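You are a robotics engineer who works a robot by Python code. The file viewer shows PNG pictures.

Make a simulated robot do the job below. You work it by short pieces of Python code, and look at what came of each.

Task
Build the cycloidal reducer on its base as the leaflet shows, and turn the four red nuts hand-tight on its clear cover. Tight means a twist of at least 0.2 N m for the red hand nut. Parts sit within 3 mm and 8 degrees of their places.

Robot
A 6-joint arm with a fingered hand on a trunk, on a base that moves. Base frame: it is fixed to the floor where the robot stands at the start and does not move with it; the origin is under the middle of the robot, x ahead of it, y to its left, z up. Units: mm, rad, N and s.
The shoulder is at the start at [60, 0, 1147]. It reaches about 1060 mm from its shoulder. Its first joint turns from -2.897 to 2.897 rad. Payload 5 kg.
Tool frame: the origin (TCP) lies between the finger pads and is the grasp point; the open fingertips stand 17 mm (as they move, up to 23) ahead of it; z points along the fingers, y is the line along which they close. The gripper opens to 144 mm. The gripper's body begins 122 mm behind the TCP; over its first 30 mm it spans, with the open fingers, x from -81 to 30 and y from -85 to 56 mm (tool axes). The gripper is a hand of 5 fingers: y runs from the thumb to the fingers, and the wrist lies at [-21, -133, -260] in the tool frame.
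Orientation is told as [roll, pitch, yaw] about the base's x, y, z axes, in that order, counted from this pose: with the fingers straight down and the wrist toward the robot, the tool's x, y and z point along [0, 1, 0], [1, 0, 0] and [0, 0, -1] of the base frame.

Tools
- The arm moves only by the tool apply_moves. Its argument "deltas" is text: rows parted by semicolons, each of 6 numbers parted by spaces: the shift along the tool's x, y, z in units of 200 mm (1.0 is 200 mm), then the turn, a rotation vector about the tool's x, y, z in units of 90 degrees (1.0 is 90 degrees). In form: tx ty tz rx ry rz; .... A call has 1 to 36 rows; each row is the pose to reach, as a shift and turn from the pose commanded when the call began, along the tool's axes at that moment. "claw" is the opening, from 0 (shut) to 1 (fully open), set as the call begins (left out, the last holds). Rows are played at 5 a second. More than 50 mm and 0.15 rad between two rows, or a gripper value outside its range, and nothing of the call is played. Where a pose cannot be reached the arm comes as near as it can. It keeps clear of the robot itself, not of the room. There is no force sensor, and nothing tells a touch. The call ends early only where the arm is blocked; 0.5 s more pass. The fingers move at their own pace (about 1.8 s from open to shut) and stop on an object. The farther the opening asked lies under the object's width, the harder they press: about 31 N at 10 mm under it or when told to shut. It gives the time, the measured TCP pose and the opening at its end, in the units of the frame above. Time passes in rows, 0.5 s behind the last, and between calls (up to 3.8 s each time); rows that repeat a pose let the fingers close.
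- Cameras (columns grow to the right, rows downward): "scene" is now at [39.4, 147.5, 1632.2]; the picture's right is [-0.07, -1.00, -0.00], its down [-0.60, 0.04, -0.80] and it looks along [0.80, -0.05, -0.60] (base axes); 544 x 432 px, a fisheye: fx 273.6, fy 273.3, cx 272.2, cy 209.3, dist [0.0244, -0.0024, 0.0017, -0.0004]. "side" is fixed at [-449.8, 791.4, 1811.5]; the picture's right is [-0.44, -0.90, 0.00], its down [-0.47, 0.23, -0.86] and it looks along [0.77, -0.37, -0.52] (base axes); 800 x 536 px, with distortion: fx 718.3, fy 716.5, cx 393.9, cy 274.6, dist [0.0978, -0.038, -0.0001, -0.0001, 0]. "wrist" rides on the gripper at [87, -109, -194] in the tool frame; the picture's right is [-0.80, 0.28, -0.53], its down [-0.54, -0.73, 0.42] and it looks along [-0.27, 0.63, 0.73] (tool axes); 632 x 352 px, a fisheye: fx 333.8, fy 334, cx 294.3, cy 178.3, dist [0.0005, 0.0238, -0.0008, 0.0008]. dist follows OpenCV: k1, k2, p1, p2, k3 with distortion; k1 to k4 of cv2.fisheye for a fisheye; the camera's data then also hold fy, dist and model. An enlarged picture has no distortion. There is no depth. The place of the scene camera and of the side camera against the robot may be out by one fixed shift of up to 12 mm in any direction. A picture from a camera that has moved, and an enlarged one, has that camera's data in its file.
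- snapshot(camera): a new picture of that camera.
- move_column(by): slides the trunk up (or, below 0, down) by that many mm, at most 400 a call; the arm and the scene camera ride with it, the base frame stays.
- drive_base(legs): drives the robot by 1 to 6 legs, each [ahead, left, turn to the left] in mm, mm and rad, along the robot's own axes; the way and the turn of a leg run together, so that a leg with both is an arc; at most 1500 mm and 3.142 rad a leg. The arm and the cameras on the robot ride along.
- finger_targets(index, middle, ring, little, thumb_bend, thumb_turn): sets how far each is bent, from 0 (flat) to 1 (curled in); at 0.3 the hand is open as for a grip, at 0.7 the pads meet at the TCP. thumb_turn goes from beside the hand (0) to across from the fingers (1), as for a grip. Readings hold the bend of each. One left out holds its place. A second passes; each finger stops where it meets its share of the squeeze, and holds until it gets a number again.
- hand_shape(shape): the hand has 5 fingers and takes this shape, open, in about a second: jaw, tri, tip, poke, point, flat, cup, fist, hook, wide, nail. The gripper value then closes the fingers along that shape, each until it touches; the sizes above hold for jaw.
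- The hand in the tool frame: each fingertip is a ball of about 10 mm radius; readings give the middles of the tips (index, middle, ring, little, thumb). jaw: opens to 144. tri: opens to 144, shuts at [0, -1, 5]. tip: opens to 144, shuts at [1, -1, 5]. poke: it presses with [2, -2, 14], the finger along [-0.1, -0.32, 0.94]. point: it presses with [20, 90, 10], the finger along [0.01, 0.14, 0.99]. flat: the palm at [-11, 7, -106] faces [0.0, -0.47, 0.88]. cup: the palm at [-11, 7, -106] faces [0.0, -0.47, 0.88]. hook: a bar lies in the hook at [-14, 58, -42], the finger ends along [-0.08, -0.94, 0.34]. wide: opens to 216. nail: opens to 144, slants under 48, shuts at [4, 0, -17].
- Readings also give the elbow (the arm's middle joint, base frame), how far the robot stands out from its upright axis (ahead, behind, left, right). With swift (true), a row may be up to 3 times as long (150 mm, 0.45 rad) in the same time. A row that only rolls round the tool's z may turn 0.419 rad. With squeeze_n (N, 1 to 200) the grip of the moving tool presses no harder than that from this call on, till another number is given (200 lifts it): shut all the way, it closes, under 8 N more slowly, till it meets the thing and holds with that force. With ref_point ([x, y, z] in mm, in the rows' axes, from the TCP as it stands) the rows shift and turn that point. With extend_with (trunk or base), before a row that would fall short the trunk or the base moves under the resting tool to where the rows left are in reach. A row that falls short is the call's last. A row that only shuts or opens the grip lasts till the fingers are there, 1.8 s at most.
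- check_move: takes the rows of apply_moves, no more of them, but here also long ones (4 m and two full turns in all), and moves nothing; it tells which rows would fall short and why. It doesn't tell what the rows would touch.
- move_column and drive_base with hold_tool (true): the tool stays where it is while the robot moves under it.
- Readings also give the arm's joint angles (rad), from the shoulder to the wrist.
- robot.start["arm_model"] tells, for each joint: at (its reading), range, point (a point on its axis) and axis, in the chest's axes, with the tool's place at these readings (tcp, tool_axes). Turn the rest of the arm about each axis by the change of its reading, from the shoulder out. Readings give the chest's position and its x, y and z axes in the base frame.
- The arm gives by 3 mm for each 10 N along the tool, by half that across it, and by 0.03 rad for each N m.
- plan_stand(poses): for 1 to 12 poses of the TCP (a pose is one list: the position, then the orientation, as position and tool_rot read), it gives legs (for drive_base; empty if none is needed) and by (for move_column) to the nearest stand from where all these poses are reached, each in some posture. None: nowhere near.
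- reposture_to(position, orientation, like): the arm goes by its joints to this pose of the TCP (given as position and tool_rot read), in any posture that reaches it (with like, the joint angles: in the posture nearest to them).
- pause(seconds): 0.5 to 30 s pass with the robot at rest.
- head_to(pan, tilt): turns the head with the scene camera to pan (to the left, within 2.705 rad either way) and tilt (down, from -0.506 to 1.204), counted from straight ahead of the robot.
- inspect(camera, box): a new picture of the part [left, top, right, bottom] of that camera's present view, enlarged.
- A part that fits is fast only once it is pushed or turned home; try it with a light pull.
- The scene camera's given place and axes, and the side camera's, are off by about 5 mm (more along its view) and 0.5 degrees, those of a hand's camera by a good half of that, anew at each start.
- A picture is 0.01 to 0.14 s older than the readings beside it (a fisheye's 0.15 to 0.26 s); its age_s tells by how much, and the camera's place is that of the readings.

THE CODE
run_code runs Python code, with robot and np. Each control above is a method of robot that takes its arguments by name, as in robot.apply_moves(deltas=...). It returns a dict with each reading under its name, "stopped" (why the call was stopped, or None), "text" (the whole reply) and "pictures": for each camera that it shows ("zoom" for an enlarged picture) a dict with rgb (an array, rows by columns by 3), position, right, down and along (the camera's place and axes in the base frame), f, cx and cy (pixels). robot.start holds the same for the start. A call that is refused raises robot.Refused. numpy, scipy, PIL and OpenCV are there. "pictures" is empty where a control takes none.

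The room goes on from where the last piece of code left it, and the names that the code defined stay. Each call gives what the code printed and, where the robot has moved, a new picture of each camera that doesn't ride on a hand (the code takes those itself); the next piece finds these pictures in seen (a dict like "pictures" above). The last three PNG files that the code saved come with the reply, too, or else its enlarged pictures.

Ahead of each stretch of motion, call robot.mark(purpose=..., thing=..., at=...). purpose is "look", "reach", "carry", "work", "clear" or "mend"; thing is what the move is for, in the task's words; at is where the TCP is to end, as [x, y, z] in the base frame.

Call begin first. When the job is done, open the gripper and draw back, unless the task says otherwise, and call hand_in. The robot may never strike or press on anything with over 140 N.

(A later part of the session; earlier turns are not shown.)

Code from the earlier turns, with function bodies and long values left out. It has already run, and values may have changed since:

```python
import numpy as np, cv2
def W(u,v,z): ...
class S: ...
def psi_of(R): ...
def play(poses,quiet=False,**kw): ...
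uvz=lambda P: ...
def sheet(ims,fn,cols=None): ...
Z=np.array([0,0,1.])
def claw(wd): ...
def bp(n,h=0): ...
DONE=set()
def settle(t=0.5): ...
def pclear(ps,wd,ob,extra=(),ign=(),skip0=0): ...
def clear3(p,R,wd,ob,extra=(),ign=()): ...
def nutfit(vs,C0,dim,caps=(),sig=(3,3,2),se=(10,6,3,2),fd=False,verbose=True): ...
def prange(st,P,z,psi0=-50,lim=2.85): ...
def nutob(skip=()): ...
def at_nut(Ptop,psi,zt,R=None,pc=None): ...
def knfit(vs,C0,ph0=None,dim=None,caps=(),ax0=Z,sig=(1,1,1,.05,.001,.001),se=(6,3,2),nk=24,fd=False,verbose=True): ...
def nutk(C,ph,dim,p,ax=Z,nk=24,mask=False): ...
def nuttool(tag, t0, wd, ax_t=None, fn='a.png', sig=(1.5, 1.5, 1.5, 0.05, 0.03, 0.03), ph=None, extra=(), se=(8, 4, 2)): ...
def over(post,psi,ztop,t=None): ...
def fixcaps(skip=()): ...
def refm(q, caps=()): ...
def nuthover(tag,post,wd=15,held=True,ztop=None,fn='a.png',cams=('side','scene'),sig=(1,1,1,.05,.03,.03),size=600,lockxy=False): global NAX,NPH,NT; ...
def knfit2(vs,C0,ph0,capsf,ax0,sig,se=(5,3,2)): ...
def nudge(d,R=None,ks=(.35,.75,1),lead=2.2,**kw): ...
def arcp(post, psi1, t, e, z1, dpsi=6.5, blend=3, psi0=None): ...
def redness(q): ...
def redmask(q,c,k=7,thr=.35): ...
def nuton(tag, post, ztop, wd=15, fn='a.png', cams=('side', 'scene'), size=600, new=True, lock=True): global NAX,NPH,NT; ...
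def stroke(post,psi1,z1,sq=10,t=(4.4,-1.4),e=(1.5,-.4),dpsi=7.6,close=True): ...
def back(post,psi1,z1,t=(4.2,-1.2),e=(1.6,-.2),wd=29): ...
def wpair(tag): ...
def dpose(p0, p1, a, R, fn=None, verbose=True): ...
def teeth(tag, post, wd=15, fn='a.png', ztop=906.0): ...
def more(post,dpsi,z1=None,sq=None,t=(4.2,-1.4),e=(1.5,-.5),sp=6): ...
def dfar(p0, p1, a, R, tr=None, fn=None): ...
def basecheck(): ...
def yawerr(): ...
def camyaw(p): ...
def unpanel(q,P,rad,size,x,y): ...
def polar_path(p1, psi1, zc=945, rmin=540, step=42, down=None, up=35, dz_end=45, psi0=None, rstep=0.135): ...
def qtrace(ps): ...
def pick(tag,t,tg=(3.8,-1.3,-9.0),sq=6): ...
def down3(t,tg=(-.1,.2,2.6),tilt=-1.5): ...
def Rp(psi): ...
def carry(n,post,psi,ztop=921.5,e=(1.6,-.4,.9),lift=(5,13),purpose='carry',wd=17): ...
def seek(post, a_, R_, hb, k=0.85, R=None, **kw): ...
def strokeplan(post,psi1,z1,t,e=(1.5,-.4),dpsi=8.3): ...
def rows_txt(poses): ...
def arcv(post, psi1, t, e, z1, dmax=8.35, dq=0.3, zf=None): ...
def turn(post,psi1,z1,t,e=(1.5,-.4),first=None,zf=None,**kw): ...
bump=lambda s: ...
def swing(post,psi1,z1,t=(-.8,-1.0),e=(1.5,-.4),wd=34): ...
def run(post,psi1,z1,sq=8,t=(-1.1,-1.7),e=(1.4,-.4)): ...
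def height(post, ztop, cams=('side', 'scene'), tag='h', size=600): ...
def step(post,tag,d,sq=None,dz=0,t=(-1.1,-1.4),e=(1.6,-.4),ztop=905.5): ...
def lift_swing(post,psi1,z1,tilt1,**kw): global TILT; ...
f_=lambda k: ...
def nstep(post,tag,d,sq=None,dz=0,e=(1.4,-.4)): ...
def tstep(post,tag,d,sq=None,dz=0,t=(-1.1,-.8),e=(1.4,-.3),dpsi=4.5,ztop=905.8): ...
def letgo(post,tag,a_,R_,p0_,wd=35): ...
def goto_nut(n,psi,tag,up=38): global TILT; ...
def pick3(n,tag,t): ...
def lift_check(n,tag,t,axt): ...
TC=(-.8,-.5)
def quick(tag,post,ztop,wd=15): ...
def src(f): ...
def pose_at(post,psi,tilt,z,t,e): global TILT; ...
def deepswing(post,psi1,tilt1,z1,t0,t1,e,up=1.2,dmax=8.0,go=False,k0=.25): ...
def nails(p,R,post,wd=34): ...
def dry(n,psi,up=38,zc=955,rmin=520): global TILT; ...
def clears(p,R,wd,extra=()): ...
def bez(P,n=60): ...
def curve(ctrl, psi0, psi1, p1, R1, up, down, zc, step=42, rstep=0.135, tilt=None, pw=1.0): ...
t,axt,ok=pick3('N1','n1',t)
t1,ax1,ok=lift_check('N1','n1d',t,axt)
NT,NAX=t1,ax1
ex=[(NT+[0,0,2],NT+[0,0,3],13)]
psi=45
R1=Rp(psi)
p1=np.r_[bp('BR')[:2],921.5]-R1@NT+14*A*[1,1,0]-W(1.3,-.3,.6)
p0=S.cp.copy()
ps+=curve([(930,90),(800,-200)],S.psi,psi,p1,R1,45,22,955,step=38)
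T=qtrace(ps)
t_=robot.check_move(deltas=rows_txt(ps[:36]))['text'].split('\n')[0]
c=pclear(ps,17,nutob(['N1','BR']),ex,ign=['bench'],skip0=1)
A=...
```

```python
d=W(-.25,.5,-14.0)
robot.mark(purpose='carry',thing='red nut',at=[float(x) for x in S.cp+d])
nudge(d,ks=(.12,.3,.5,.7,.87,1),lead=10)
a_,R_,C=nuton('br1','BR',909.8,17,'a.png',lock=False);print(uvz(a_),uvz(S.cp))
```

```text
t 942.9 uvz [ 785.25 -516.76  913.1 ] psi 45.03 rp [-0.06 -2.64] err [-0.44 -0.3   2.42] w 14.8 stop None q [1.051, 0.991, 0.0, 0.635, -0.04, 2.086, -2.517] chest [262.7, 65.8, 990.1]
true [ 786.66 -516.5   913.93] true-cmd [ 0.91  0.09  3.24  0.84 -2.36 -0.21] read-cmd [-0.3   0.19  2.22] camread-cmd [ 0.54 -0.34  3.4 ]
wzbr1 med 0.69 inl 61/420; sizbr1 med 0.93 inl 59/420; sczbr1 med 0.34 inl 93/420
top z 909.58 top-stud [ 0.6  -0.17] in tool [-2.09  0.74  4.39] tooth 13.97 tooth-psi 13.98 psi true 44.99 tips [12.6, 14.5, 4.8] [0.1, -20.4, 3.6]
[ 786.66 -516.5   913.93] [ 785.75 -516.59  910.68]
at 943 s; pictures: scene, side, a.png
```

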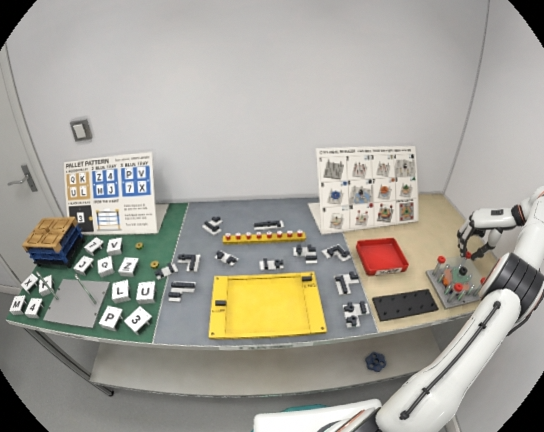

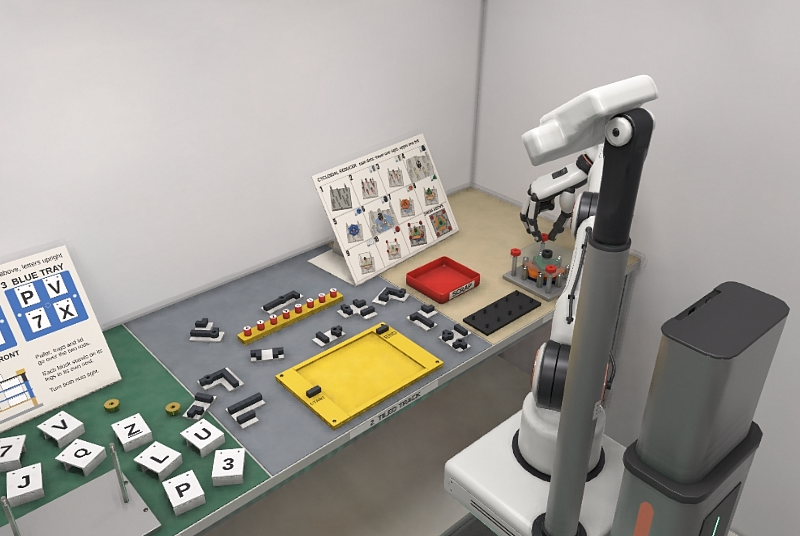

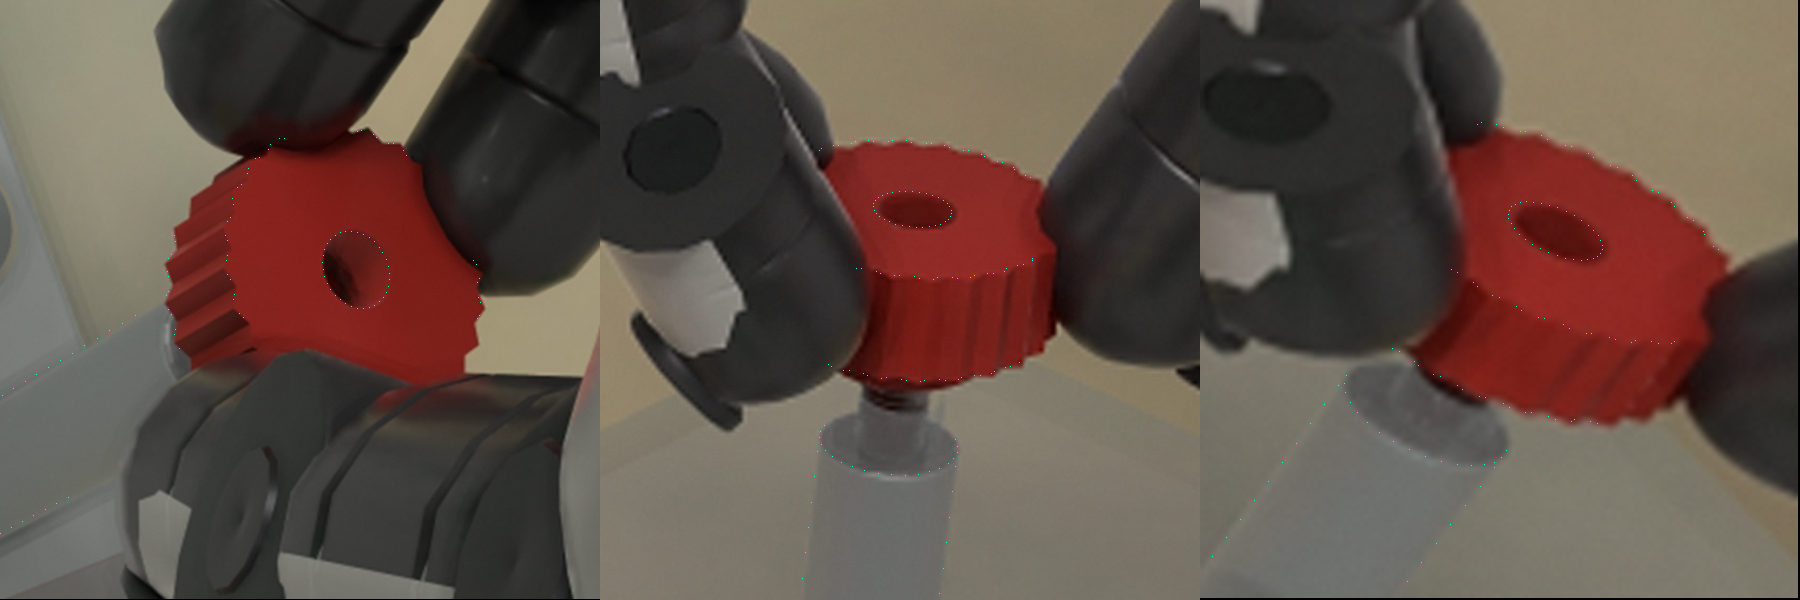

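```python
TILT=(-2.3,0);ER=(1.0,-.2)
cs=arcv('BR',-155,(-1.2,.3),ER,911.2);print([len(c) for c in cs],pclear(sum(cs,[]),17,nutob(['BR']),ign=['bench','cover']),robot.check_move(deltas=rows_txt(cs[0]))['text'].split('\n')[0])
print(min(clears(p,R,34)['wall'] for p,R in sum(cs,[])),min(clears(p,R,34)['leaf'] for p,R in sum(cs,[])))
turn('BR',-155,911.2,(-1.2,.3),ER,squeeze_n=8)
a_,R_,ph=teeth('br2','BR',wd=16,ztop=909.2,fn=None)
sheet([teeth.im]+height('BR',909.2),'a.png')
```

```text
[26] (np.float64(27.0), 'knob', 3, 10, array([ 788., -516.,  911.])) every row is in reach
(74, 18) (222, 16)
t 949.5 uvz [ 788.16 -518.28  912.1 ] psi -154.87 rp [-0.23 -2.06] err [ 0.26 -0.32  0.9 ] w 14.3 stop None q [0.651, 0.951, 0.0, 0.705, -1.426, 2.264, 1.194] chest [261.2, 66.9, 989.6]
br2 psi -155.0 tooth 9.47 tooth-psi 14.35 in tool [-1.2  1.7  3.4] true-cmd [2.1 0.4 1.2] yaw err 1.9 w 14.3 [12.5, 16.3, 5.1] [-0.2, -19.2, 4.4] 0.67 [0.66, 1.0]
side hidden
scene hidden
at 949 s; pictures: scene, side, a.png
```

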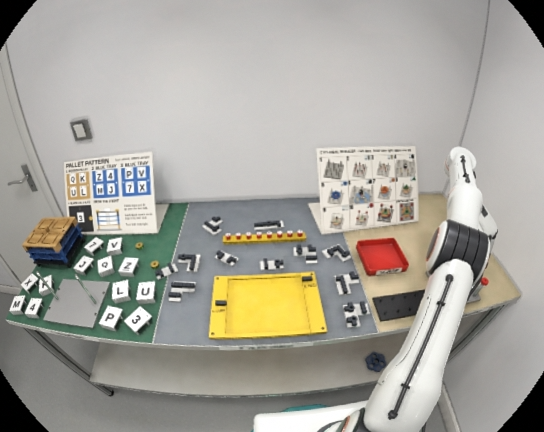

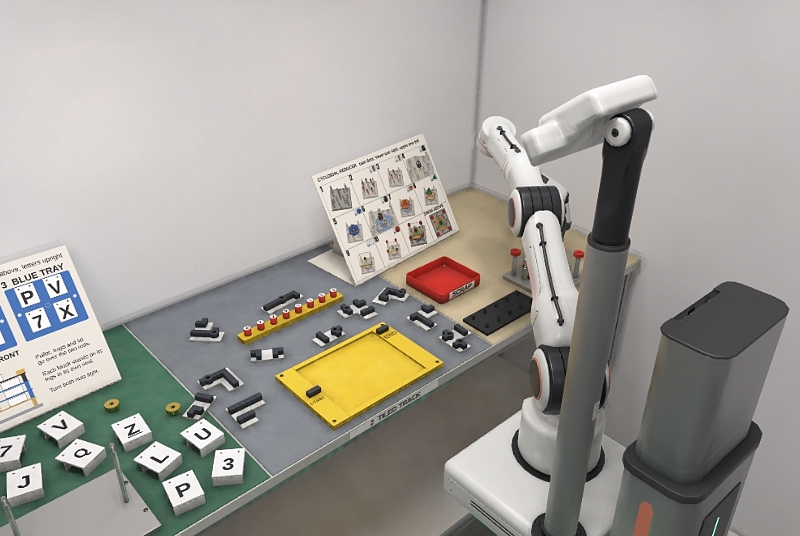

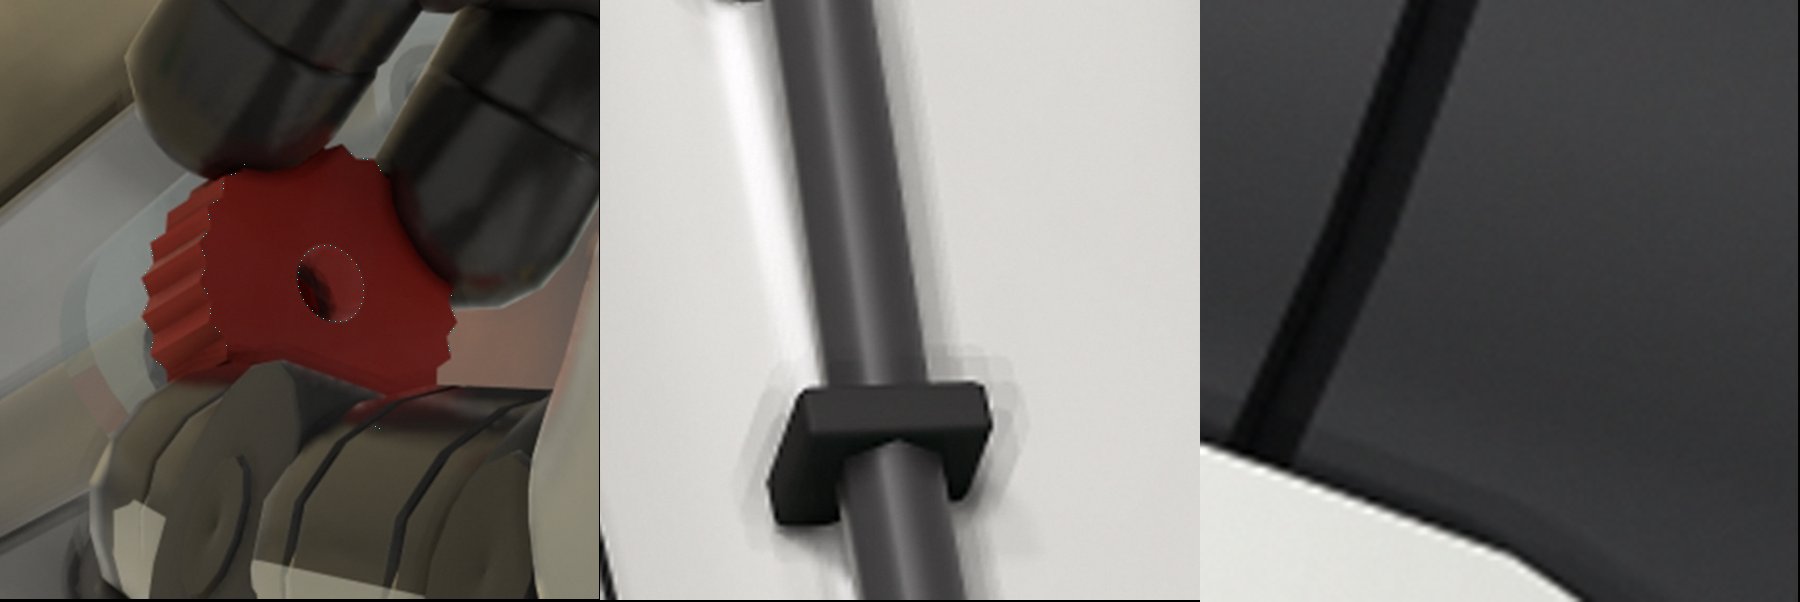

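```python
TILT=(-1.8,0);ER=(1.3,-.1)
swing('BR',47,911.4,TC,ER)
a_,R_,ph=teeth('br3','BR',wd=34,ztop=909.2,fn=None)
sheet([teeth.im]+height('BR',909.2),'a.png')
```

```text
t 956.8 uvz [ 787.98 -515.12  912.5 ] psi 46.86 rp [ 0.06 -1.83] err [1.   1.32 1.1 ] w 33.8 stop None q [1.04, 1.012, 0.0, 0.593, -0.077, 2.126, -2.548] chest [262.7, 66.4, 991.0]
br3 psi 47.0 tooth 9.11 tooth-psi 7.22 in tool [-1.4 -0.8  3.5] true-cmd [1.3 0.1 1.1] yaw err -2.1 w 33.8 [12.0, 26.8, 6.0] [-0.3, -27.5, 4.8] 0.6 [0.61, 1.0]
BR side top z 909.22 side off 0.02 tooth 9.1
BR scene top z 909.41 side off -0.01 tooth 9.2
at 957 s; pictures: scene, side, a.png
```

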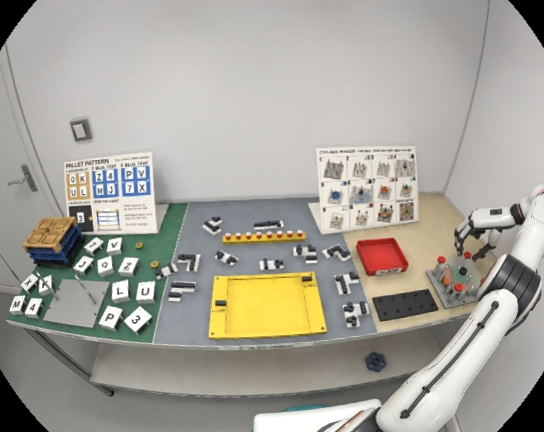

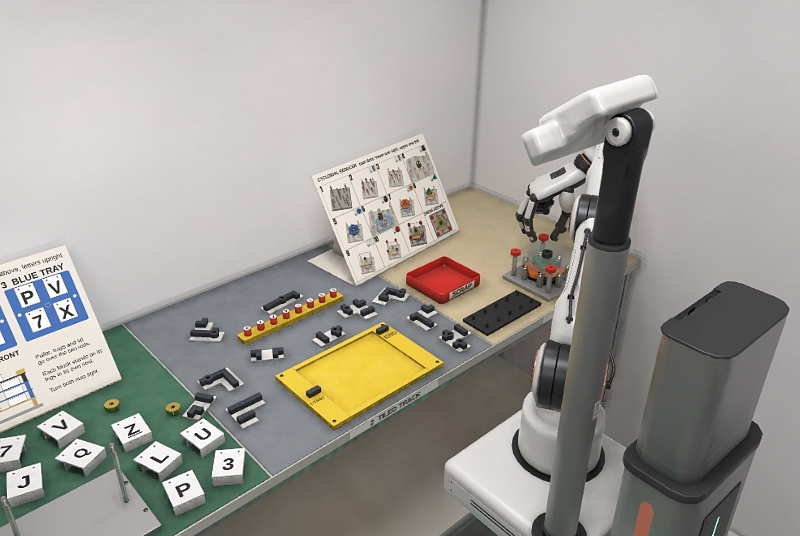

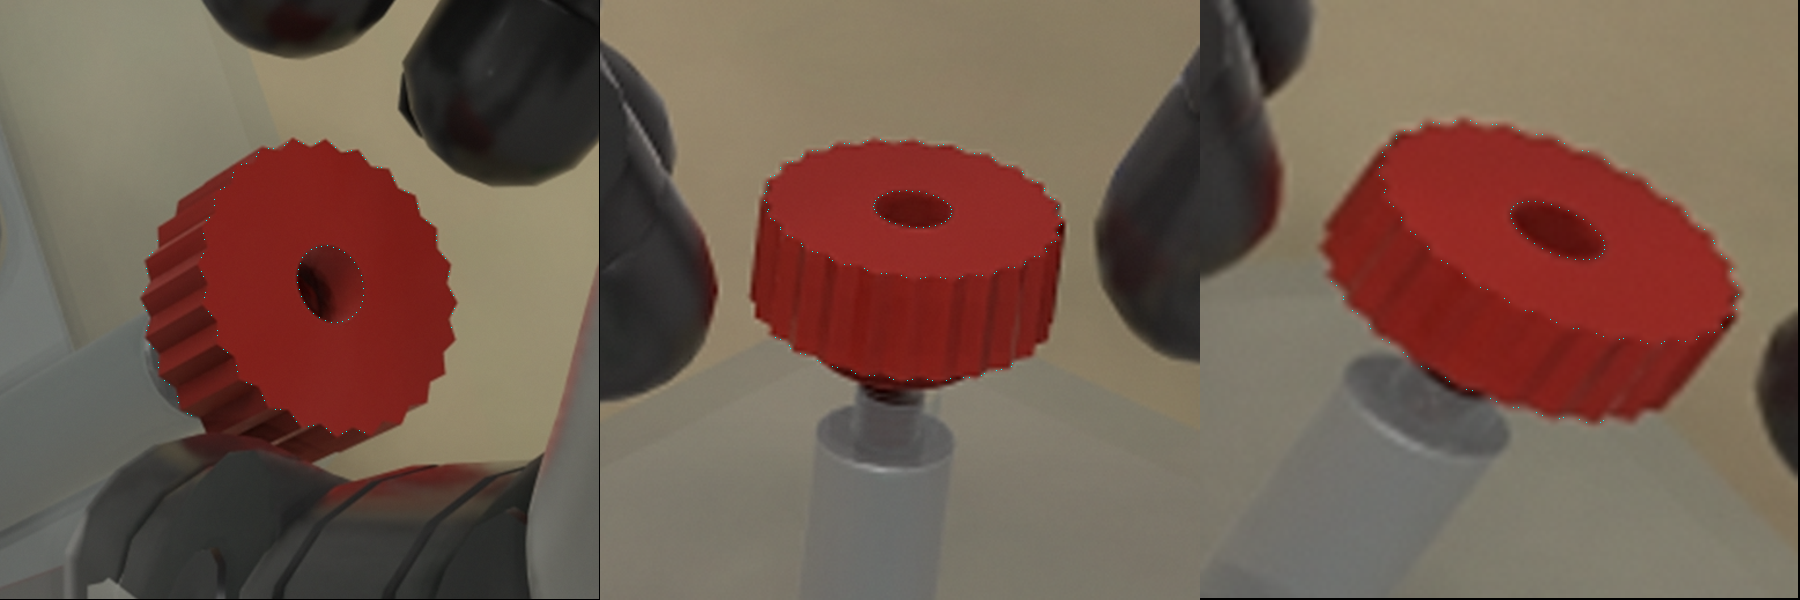

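```python
cs=arcv('BR',-158,TC,ER,910.8);print(robot.check_move(deltas=rows_txt(cs[0]))['text'].split('\n')[0],qtrace(cs[0])[-1].round(2))
run('BR',-158,910.8,8,TC,ER);quick('br4','BR',908.65)
swing('BR',47,910.9,TC,ER)
run('BR',-158,910.4,8,TC,ER);quick('br5','BR',908.1)
swing('BR',47,910.4,TC,ER)
a_,R_,ph=teeth('br6','BR',wd=34,ztop=908.1,fn=None)
sheet([teeth.im]+height('BR',908.1),'a.png')
```

```text
every row is in reach [ 0.66  0.99  0.    0.65 -1.46  2.33  1.18  0.    0.09]
t 964.1 uvz [ 786.33 -519.65  911.7 ] psi -157.80 rp [ 0.06 -1.83] err [ 0.04 -1.73  0.9 ] w 13.5 stop None q [0.658, 0.981, 0.0, 0.653, -1.459, 2.332, 1.178] chest [262.7, 66.9, 991.0]
br4 psi -158.0 tooth 12.92 tooth-psi 5.87 in tool [-1.1 -0.7  2.2] true-cmd [ 1.3 -0.5 -0.2] yaw err 0.9 w 13.5 [13.2, 12.9, 5.8] [-0.2, -22.0, 4.0] 0.68 [0.65, 1.0]
t 971.5 uvz [ 787.1  -516.44  910.  ] psi 46.81 rp [ 0.06 -1.78] err [ 0.5  -0.18 -0.9 ] w 33.6 stop None q [1.038, 1.011, 0.0, 0.599, -0.079, 2.122, -2.546] chest [262.7, 66.4, 991.0]
t 978.6 uvz [ 786.32 -520.06  909.8 ] psi -157.97 rp [ 0.29 -2.06] err [ 0.14 -2.13 -0.6 ] w 17.1 stop None q [0.658, 0.976, 0.0, 0.663, -1.454, 2.323, 1.19] chest [263.0, 66.6, 991.0]
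br5 psi -158.0 tooth 12.95 tooth-psi 5.94 in tool [-2.2 -1.   2.9] true-cmd [ 1.2 -1.4  0.5] yaw err 0.4 w 17.1 [12.2, 12.5, 5.4] [-0.1, -23.3, 3.9] 0.68 [0.63, 1.0]
t 986.0 uvz [ 787.44 -517.46  909.7 ] psi 47.09 rp [-0.11 -1.78] err [ 1.1  -1.08 -0.7 ] w 35.9 stop None q [1.042, 1.018, 0.0, 0.586, -0.079, 2.129, -2.552] chest [262.7, 66.4, 991.0]
br6 psi 47.0 tooth 12.93 tooth-psi 11.02 in tool [-0.7 -0.4  3.1] true-cmd [ 1.2 -0.8  0.3] yaw err -1.5 w 35.9 [12.9, 26.9, 5.5] [0.3, -29.1, 3.6] 0.6 [0.59, 1.0]
BR side top z 908.13 side off 0.03 tooth 12.9
BR scene top z 908.30 side off 0.00 tooth 13.2
at 986 s; pictures: scene, side, a.png
```

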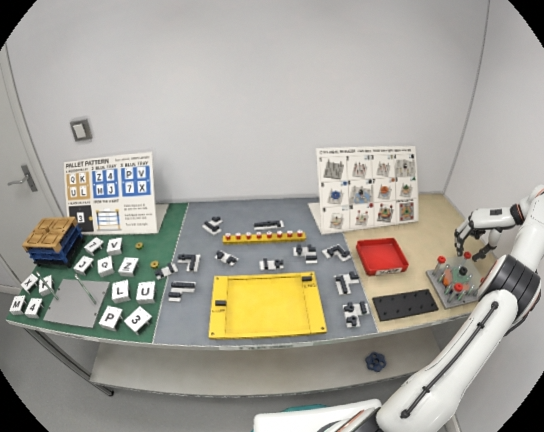

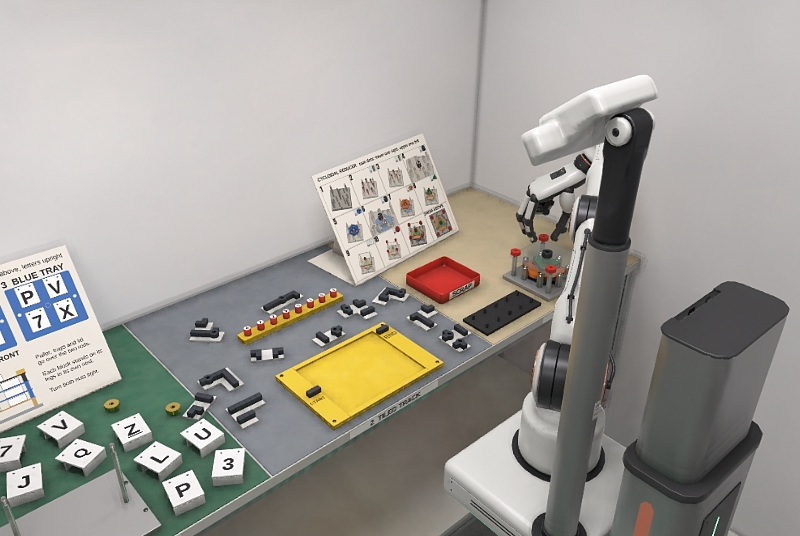

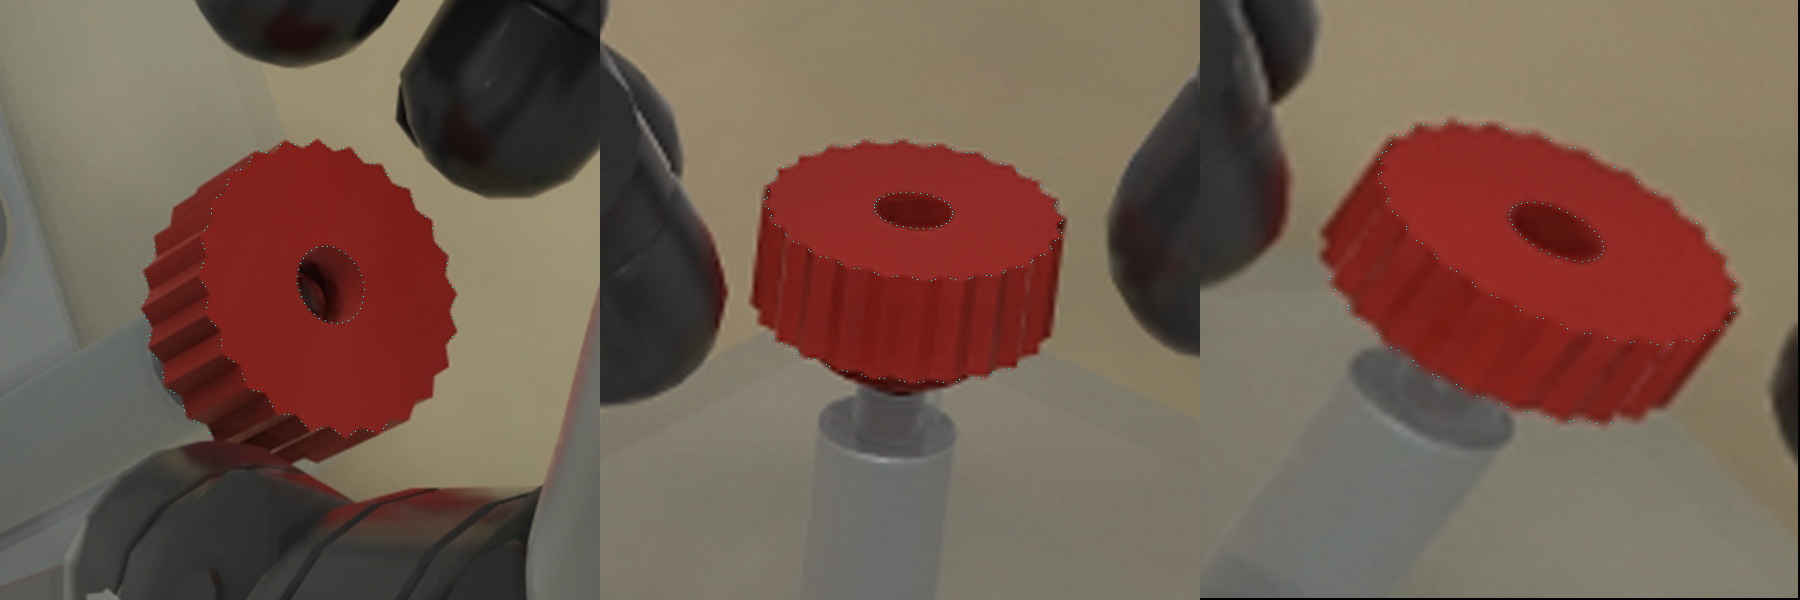

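```python
ER=(1.2,-.5)
run('BR',-159,910.5,8,TC,ER);quick('br7','BR',907.55)
swing('BR',48,910.6,TC,ER)
run('BR',-159,910.5,8,TC,ER);quick('br8','BR',907.0)
swing('BR',48,910.6,TC,ER)
a_,R_,ph=teeth('br9','BR',wd=34,ztop=907.0,fn=None)
sheet([teeth.im]+height('BR',907.0),'a.png')
```

```text
t 993.2 uvz [ 787.76 -517.45  910.2 ] psi -158.89 rp [-0.23 -1.83] err [ 0.87  0.36 -0.3 ] w 9.8 stop None q [0.658, 1.007, 0.0, 0.607, -1.492, 2.386, 1.143] chest [263.0, 66.8, 991.0]
br7 psi -159.0 tooth 3.69 tooth-psi 12.61 in tool [-1.2  1.3  3.7] true-cmd [ 2.8 -0.2  0.6] yaw err 1.4 w 9.8 [11.9, 12.9, 5.6] [0.0, -17.7, 4.5] 0.69 [0.66, 1.0]
t 1000.8 uvz [ 788.15 -514.13  910.2 ] psi 47.72 rp [ 0.11 -2.01] err [ 0.93  1.91 -0.4 ] w 34.0 stop None q [1.04, 1.028, 0.0, 0.571, -0.093, 2.155, -2.571] chest [262.7, 66.4, 991.0]
t 1008.1 uvz [ 785.91 -518.91  910.8 ] psi -158.77 rp [ 0.34 -1.83] err [-0.53 -1.54  0.3 ] w 16.1 stop None q [0.66, 0.984, 0.0, 0.649, -1.464, 2.342, 1.183] chest [262.8, 66.7, 991.0]
br8 psi -159.0 tooth 11.22 tooth-psi 4.94 in tool [-1.2 -0.9  4.1] true-cmd [ 0.9 -1.1  0.5] yaw err 5.0 w 16.1 [13.0, 13.0, 5.9] [-1.0, -21.2, 3.9] 0.68 [0.63, 1.0]
t 1015.5 uvz [ 787.54 -515.21  911.1 ] psi 48.07 rp [-0.06 -1.78] err [0.63 0.71 0.5 ] w 35.7 stop None q [1.038, 1.035, 0.0, 0.557, -0.101, 2.164, -2.574] chest [262.7, 66.4, 991.0]
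br9 psi 48.0 tooth 11.25 tooth-psi 8.19 in tool [-1.3 -1.7  4.8] true-cmd [1.7 0.3 0.8] yaw err 1.0 w 35.7 [12.5, 26.7, 5.0] [-0.2, -28.2, 3.5] 0.61 [0.6, 1.0]
BR side top z 907.07 side off 0.01 tooth 11.1
BR scene top z 907.26 side off -0.06 tooth 11.1
at 1016 s; pictures: scene, side, a.png
```

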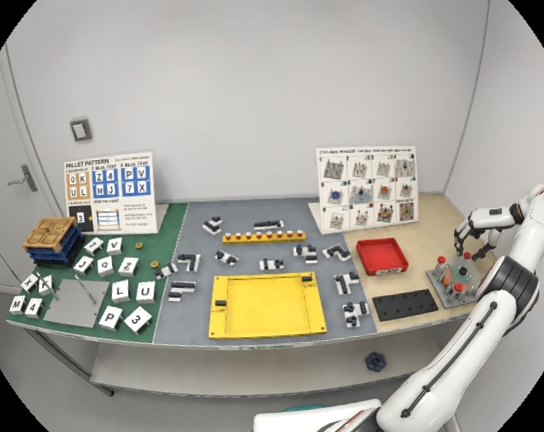

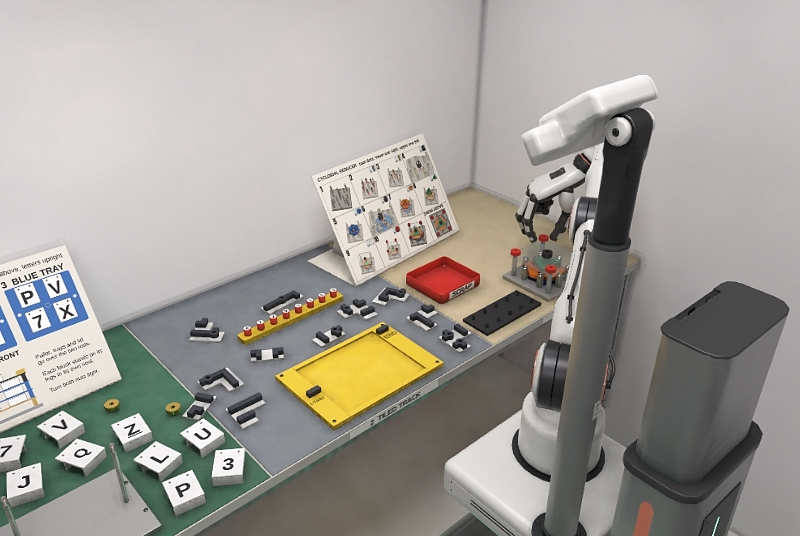

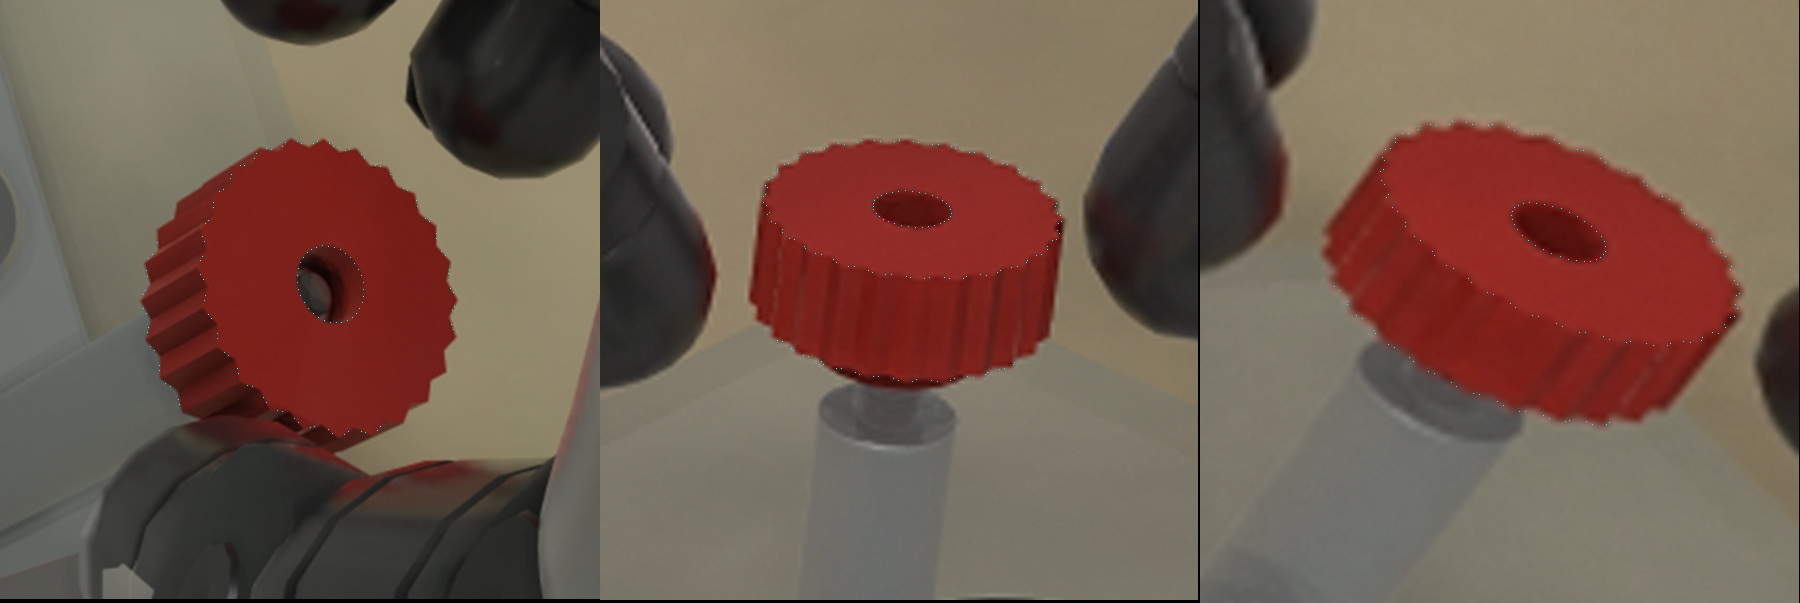

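```python
ER=(1.3,-.3)
run('BR',-159,910.4,9,TC,ER);quick('br10','BR',906.5)
swing('BR',48,910.3,TC,ER)
run('BR',-159,910.3,10,TC,ER)
a_,R_,ph=teeth('br11','BR',wd=15,ztop=905.95,fn='a.png')
```

```text
t 1023.5 uvz [ 786.51 -518.24  911.  ] psi -158.89 rp [ 0.06 -2.06] err [-0.09 -0.52  0.6 ] w 18.1 stop None q [0.66, 0.995, 0.0, 0.628, -1.482, 2.367, 1.159] chest [262.7, 66.8, 991.0]
br10 psi -159.0 tooth 10.46 tooth-psi 4.31 in tool [-0.8 -1.5  4.6] true-cmd [ 0.6 -0.6  0.5] yaw err 2.5 w 18.1 [12.7, 14.3, 6.4] [-0.1, -22.3, 2.5] 0.67 [0.62, 1.0]
t 1030.9 uvz [ 786.57 -515.36  909.8 ] psi 47.61 rp [ 0.   -1.83] err [-0.23  0.53 -0.5 ] w 34.3 stop None q [1.038, 1.023, 0.0, 0.581, -0.089, 2.142, -2.566] chest [262.7, 66.4, 991.0]
t 1038.0 uvz [ 787.13 -518.62  909.8 ] psi -158.71 rp [ 0.   -1.72] err [ 0.61 -0.72 -0.5 ] w 8.6 stop None q [0.66, 0.991, 0.0, 0.634, -1.468, 2.356, 1.166] chest [262.9, 66.8, 991.0]
br11 psi -159.0 tooth 1.81 tooth-psi 10.58 in tool [-1.  -0.1  4.1] true-cmd [ 1.8 -0.3 -0.4] yaw err 3.8 w 8.6 [13.0, 10.6, 5.1] [0.1, -18.2, 4.1] 0.7 [0.66, 1.0]
at 1038 s; pictures: scene, side, a.png
```

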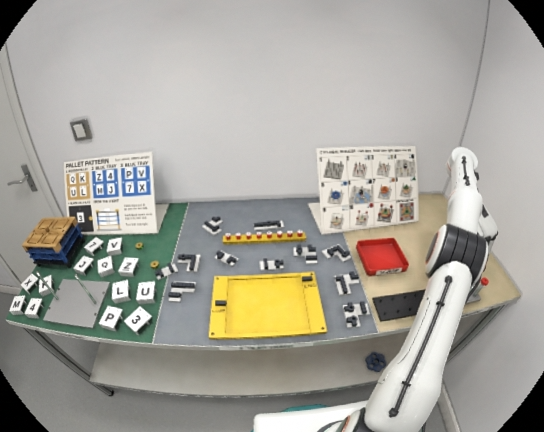

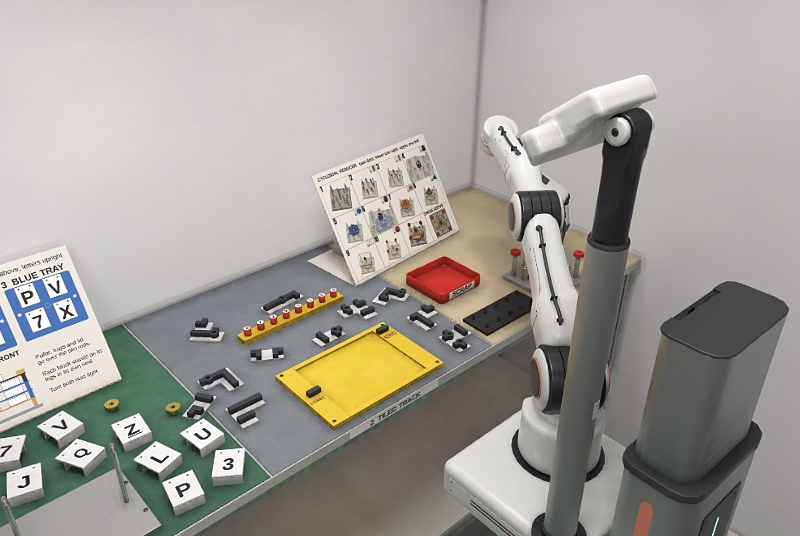

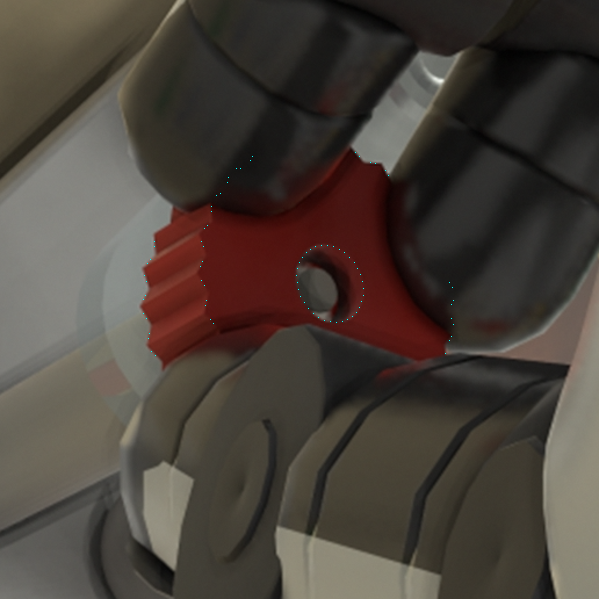

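```python
swing('BR',48,910.1,TC,ER)
a_,R_,ph=teeth('br12','BR',wd=34,ztop=905.95,fn=None)
print(uvz(a_),nails(a_,R_,'BR'))
sheet([teeth.im]+height('BR',905.95),'a.png')
```

```text
t 1045.6 uvz [ 788.09 -515.46  910.5 ] psi 47.95 rp [ 0.23 -1.95] err [1.27 0.83 0.4 ] w 34.6 stop None q [1.038, 1.038, 0.0, 0.553, -0.101, 2.166, -2.573] chest [262.7, 66.4, 991.0]
br12 psi 48.0 tooth 2.06 tooth-psi 14.03 in tool [-1.6 -1.6  5.1] true-cmd [1.7 0.8 0.7] yaw err 0.6 w 34.6 [11.9, 26.4, 6.5] [-0.7, -27.6, 3.9] 0.6 [0.6, 1.0]
[ 788.36 -515.11  910.84] [[9.9, 33.0, 893.8], [28.7, 15.4, 894.3], [-19.6, -22.0, 893.2]]
BR side top z 905.95 side off 0.03 tooth 2.1
BR scene top z 906.10 side off -0.06 tooth 2.1
at 1046 s; pictures: scene, side, a.png
```

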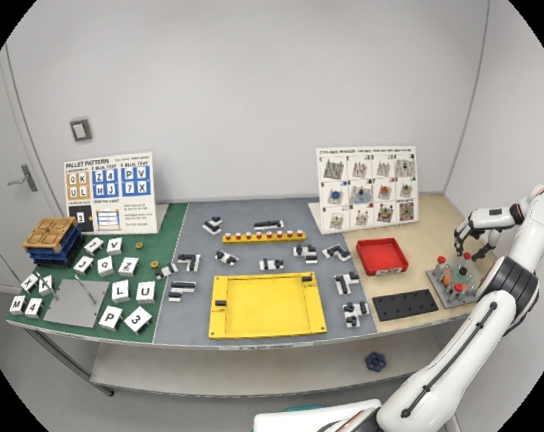

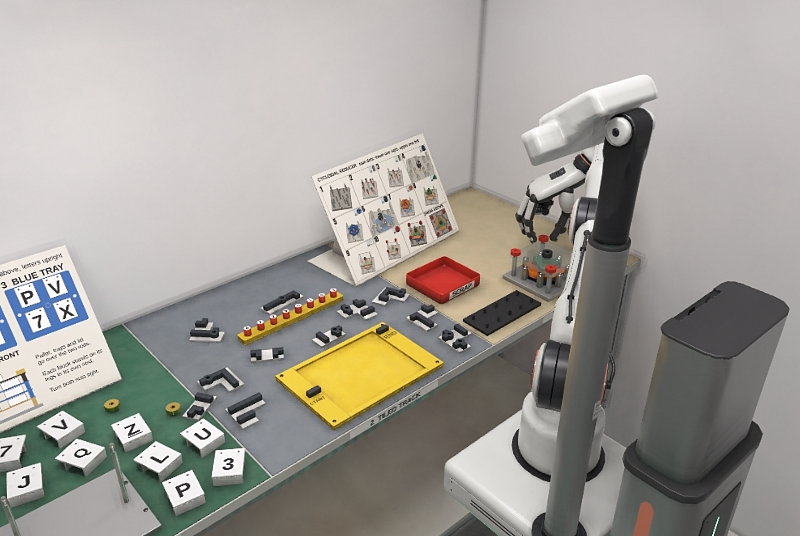

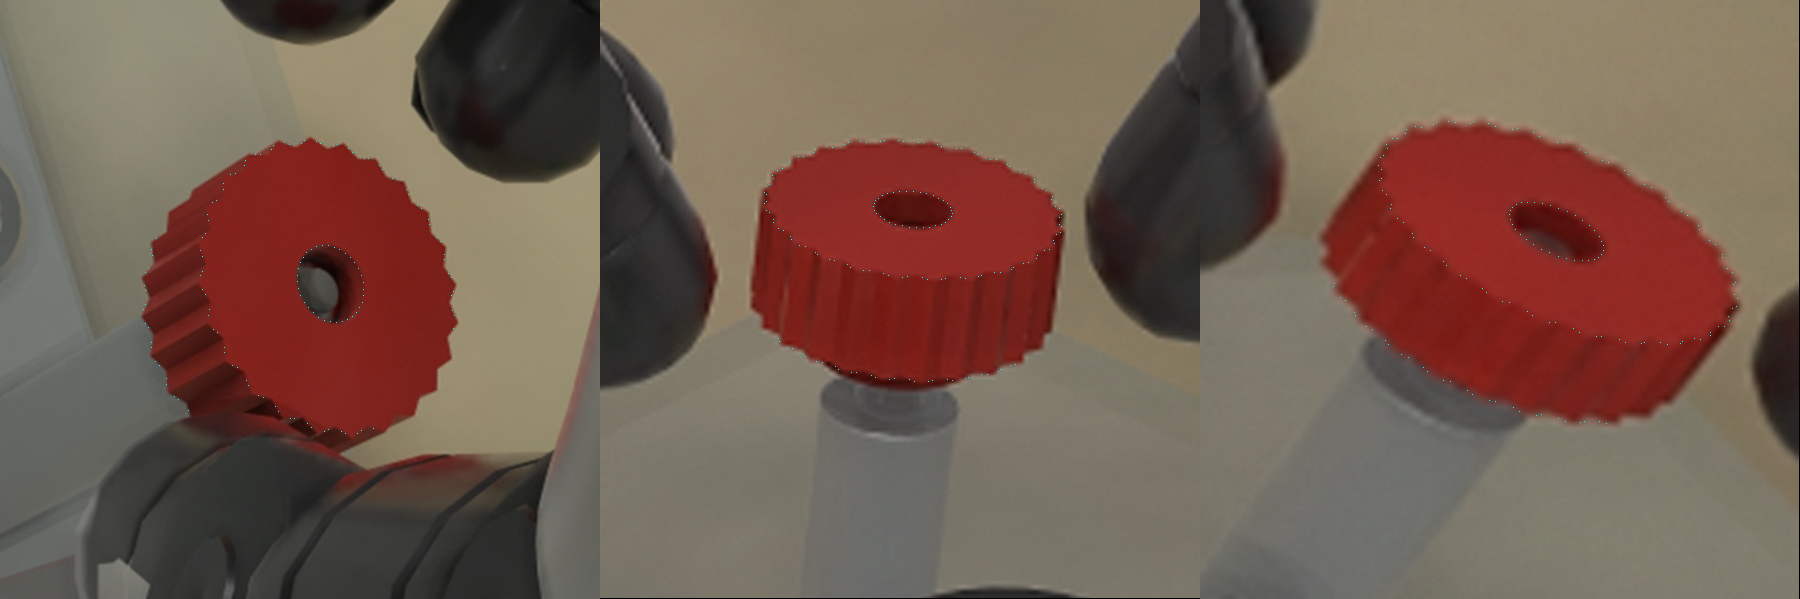

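```python
ER=(1.4,0.)
run('BR',-64,909.7,16,TC,ER)
a_,R_,ph=teeth('br13','BR',wd=15,ztop=905.8,fn=None);print(yawerr(),uvz(a_),nails(a_,R_,'BR',15))
sheet([teeth.im]+height('BR',905.8),'a.png')
```

```text
t 1050.7 uvz [ 788.03 -518.35  910.6 ] psi -63.89 rp [ 0.   -2.29] err [ 0.57 -1.    0.9 ] w 16.0 stop None q [0.817, 0.353, 0.0, 1.67, -0.559, 0.569, 0.464] chest [262.6, 66.7, 991.0]
br13 psi -64.0 tooth 0.83 tooth-psi 4.78 in tool [-1.9 -2.3  3.6] true-cmd [ 3.  -0.9 -0.4] yaw err 0.9 w 16.0 [12.7, 11.0, 5.3] [-0.6, -23.3, 4.5] 0.69 [0.63, 1.0]
1.9373426320622629 [ 790.75 -518.1   909.28] [[23.4, -13.2, 891.9], [0.0, -24.0, 892.5], [-8.2, 17.7, 891.9]]
BR side top z 905.79 side off -0.13 tooth 0.0
BR scene top z 906.14 side off 0.18 tooth 13.2
at 1051 s; pictures: scene, side, a.png
```

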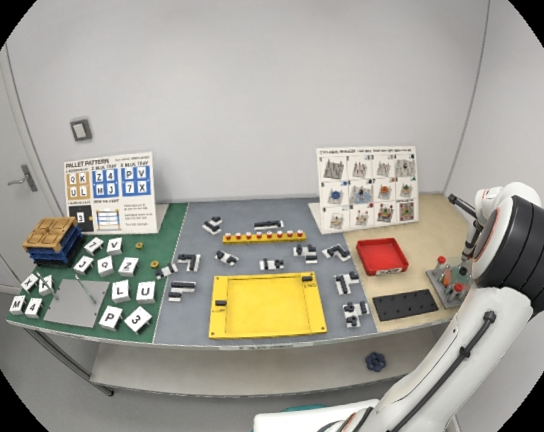

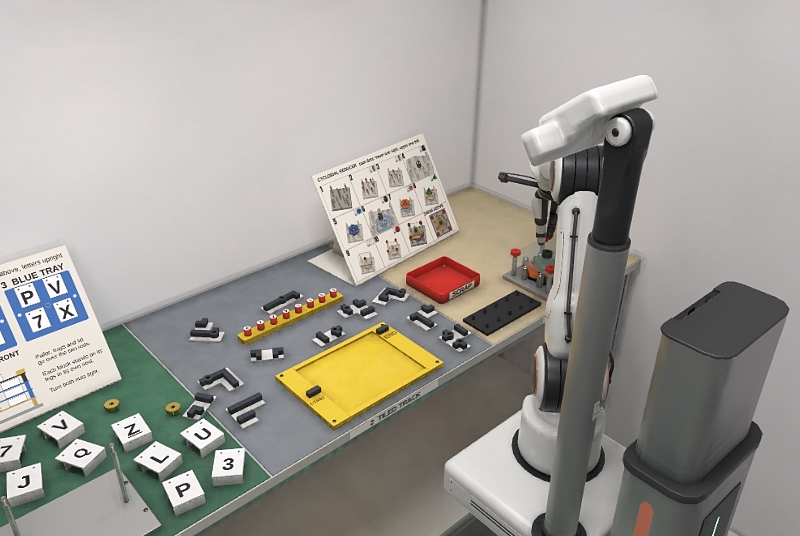

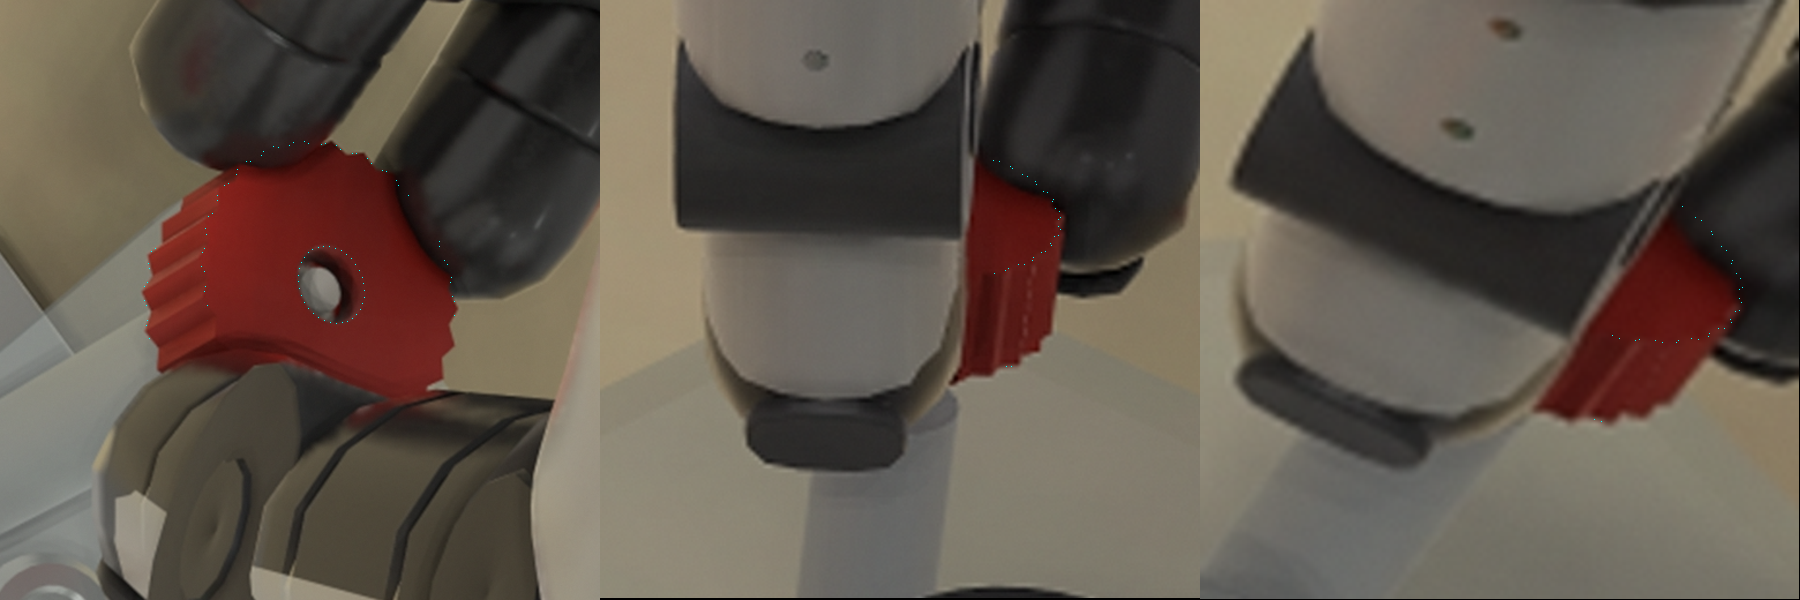

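```python
ps=deepswing('BR',-5,4,907.6,TC,(-1.1,-.8),(1.4,-.2),up=1.0,dmax=7.5,k0=.15)
T=qtrace(ps)
for (p,R),q in zip(ps,T): print(uvz(p).round(1),round(psi_of(R),1),nails(p,R,'BR'),q.round(2))
t_=robot.check_move(deltas=rows_txt(ps))['text'].split('\n')[0];c=pclear(ps,34,nutob(['BR']),ign=['bench','cover']);print(t_,c)
if t_.startswith('every') and c[0]>5 and T[:,8].max()<.4:
    robot.mark(purpose='work',thing='red nut',at=[float(x) for x in ps[-1][0]])
    play([(S.cp,S.cR)]+ps,claw=claw(33),squeeze_n=200);S.psi=-5;TILT=(4,0);settle()
    a_,R_,ph=teeth('br14','BR',wd=34,ztop=905.8,fn=None)
    print(uvz(a_),nails(a_,R_,'BR'))
    sheet([teeth.im]+height('BR',905.8),'a.png')
```

```text
[ 787.8 -517.   910.1] -60.2 [[25.8, -18.7, 892.8], [3.2, -31.1, 893.4], [-17.2, 26.5, 892.6]] [ 0.84  0.35  0.    1.67 -0.45  0.55  0.31  0.    0.15]
[ 787.8 -516.9  910.4] -52.7 [[28.1, -15.0, 893.1], [7.2, -30.2, 893.7], [-20.5, 24.2, 892.9]] [ 0.87  0.35  0.    1.67 -0.21  0.51 -0.01  0.    0.33]
[ 787.8 -516.7  910.4] -45.1 [[29.7, -10.9, 892.8], [11.1, -28.7, 893.4], [-23.6, 21.6, 893.2]] [ 0.9   0.37  0.    1.65  0.01  0.54 -0.36  0.    0.35]
[ 787.8 -516.6  910.1] -37.5 [[30.7, -6.5, 892.0], [14.6, -26.6, 892.6], [-26.4, 18.7, 893.5]] [ 0.93  0.39  0.    1.6   0.16  0.62 -0.66  0.    0.3 ]
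[ 787.8 -516.4  909.6] -30.0 [[31.1, -1.9, 890.9], [17.7, -24.1, 891.5], [-28.8, 15.5, 893.7]] [ 0.95  0.43  0.    1.54  0.24  0.73 -0.89  0.    0.24]
[ 787.9 -516.3  909.1] -22.4 [[30.8, 2.5, 889.7], [20.5, -21.1, 890.3], [-30.8, 11.9, 893.9]] [ 0.97  0.47  0.    1.48  0.26  0.85 -1.09  0.    0.19]
[ 787.8 -516.1  908.5] -14.8 [[29.9, 6.9, 888.6], [22.8, -17.9, 889.2], [-32.3, 8.0, 893.9]] [ 0.99  0.51  0.    1.41  0.26  0.96 -1.26  0.    0.17]
[ 787.7 -516.   908. ] -8.0 [[28.7, 10.6, 887.8], [24.7, -14.9, 888.4], [-33.1, 4.4, 893.7]] [ 1.    0.55  0.    1.35  0.26  1.07 -1.4   0.    0.15]
[ 787.7 -515.9  907.6] -5.0 [[28.1, 12.2, 887.4], [25.4, -13.5, 888.1], [-33.3, 2.7, 893.4]] [ 1.    0.57  0.    1.32  0.26  1.11 -1.47  0.    0.07]
every row is in reach (np.float64(21.9), 'knob', 3, 2, array([ 788., -517.,  910.]))
t 1054.0 uvz [ 787.16 -516.24  908.  ] psi -5.16 rp [-0.34  3.95] err [-0.44 -0.46  0.4 ] w 34.2 stop None q [0.998, 0.56, 0.0, 1.33, 0.253, 1.105, -1.463] chest [262.4, 66.7, 991.0]
br14 psi -5.0 tooth 0.74 tooth-psi 5.55 in tool [-1.9  0.   2.6] true-cmd [1.1 0.  0.2] yaw err 3.4 w 34.2 [12.1, 26.2, 4.5] [-0.3, -27.9, 3.2] 0.61 [0.6, 1.0]
[ 788.79 -515.88  907.84] [[29.2, 12.3, 887.7], [26.6, -13.4, 888.3], [-32.2, 2.6, 893.6]]
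BR side top z 905.75 side off -0.05 tooth 0.6
BR scene top z 905.99 side off -0.10 tooth 0.7
at 1055 s; pictures: scene, side, a.png
```

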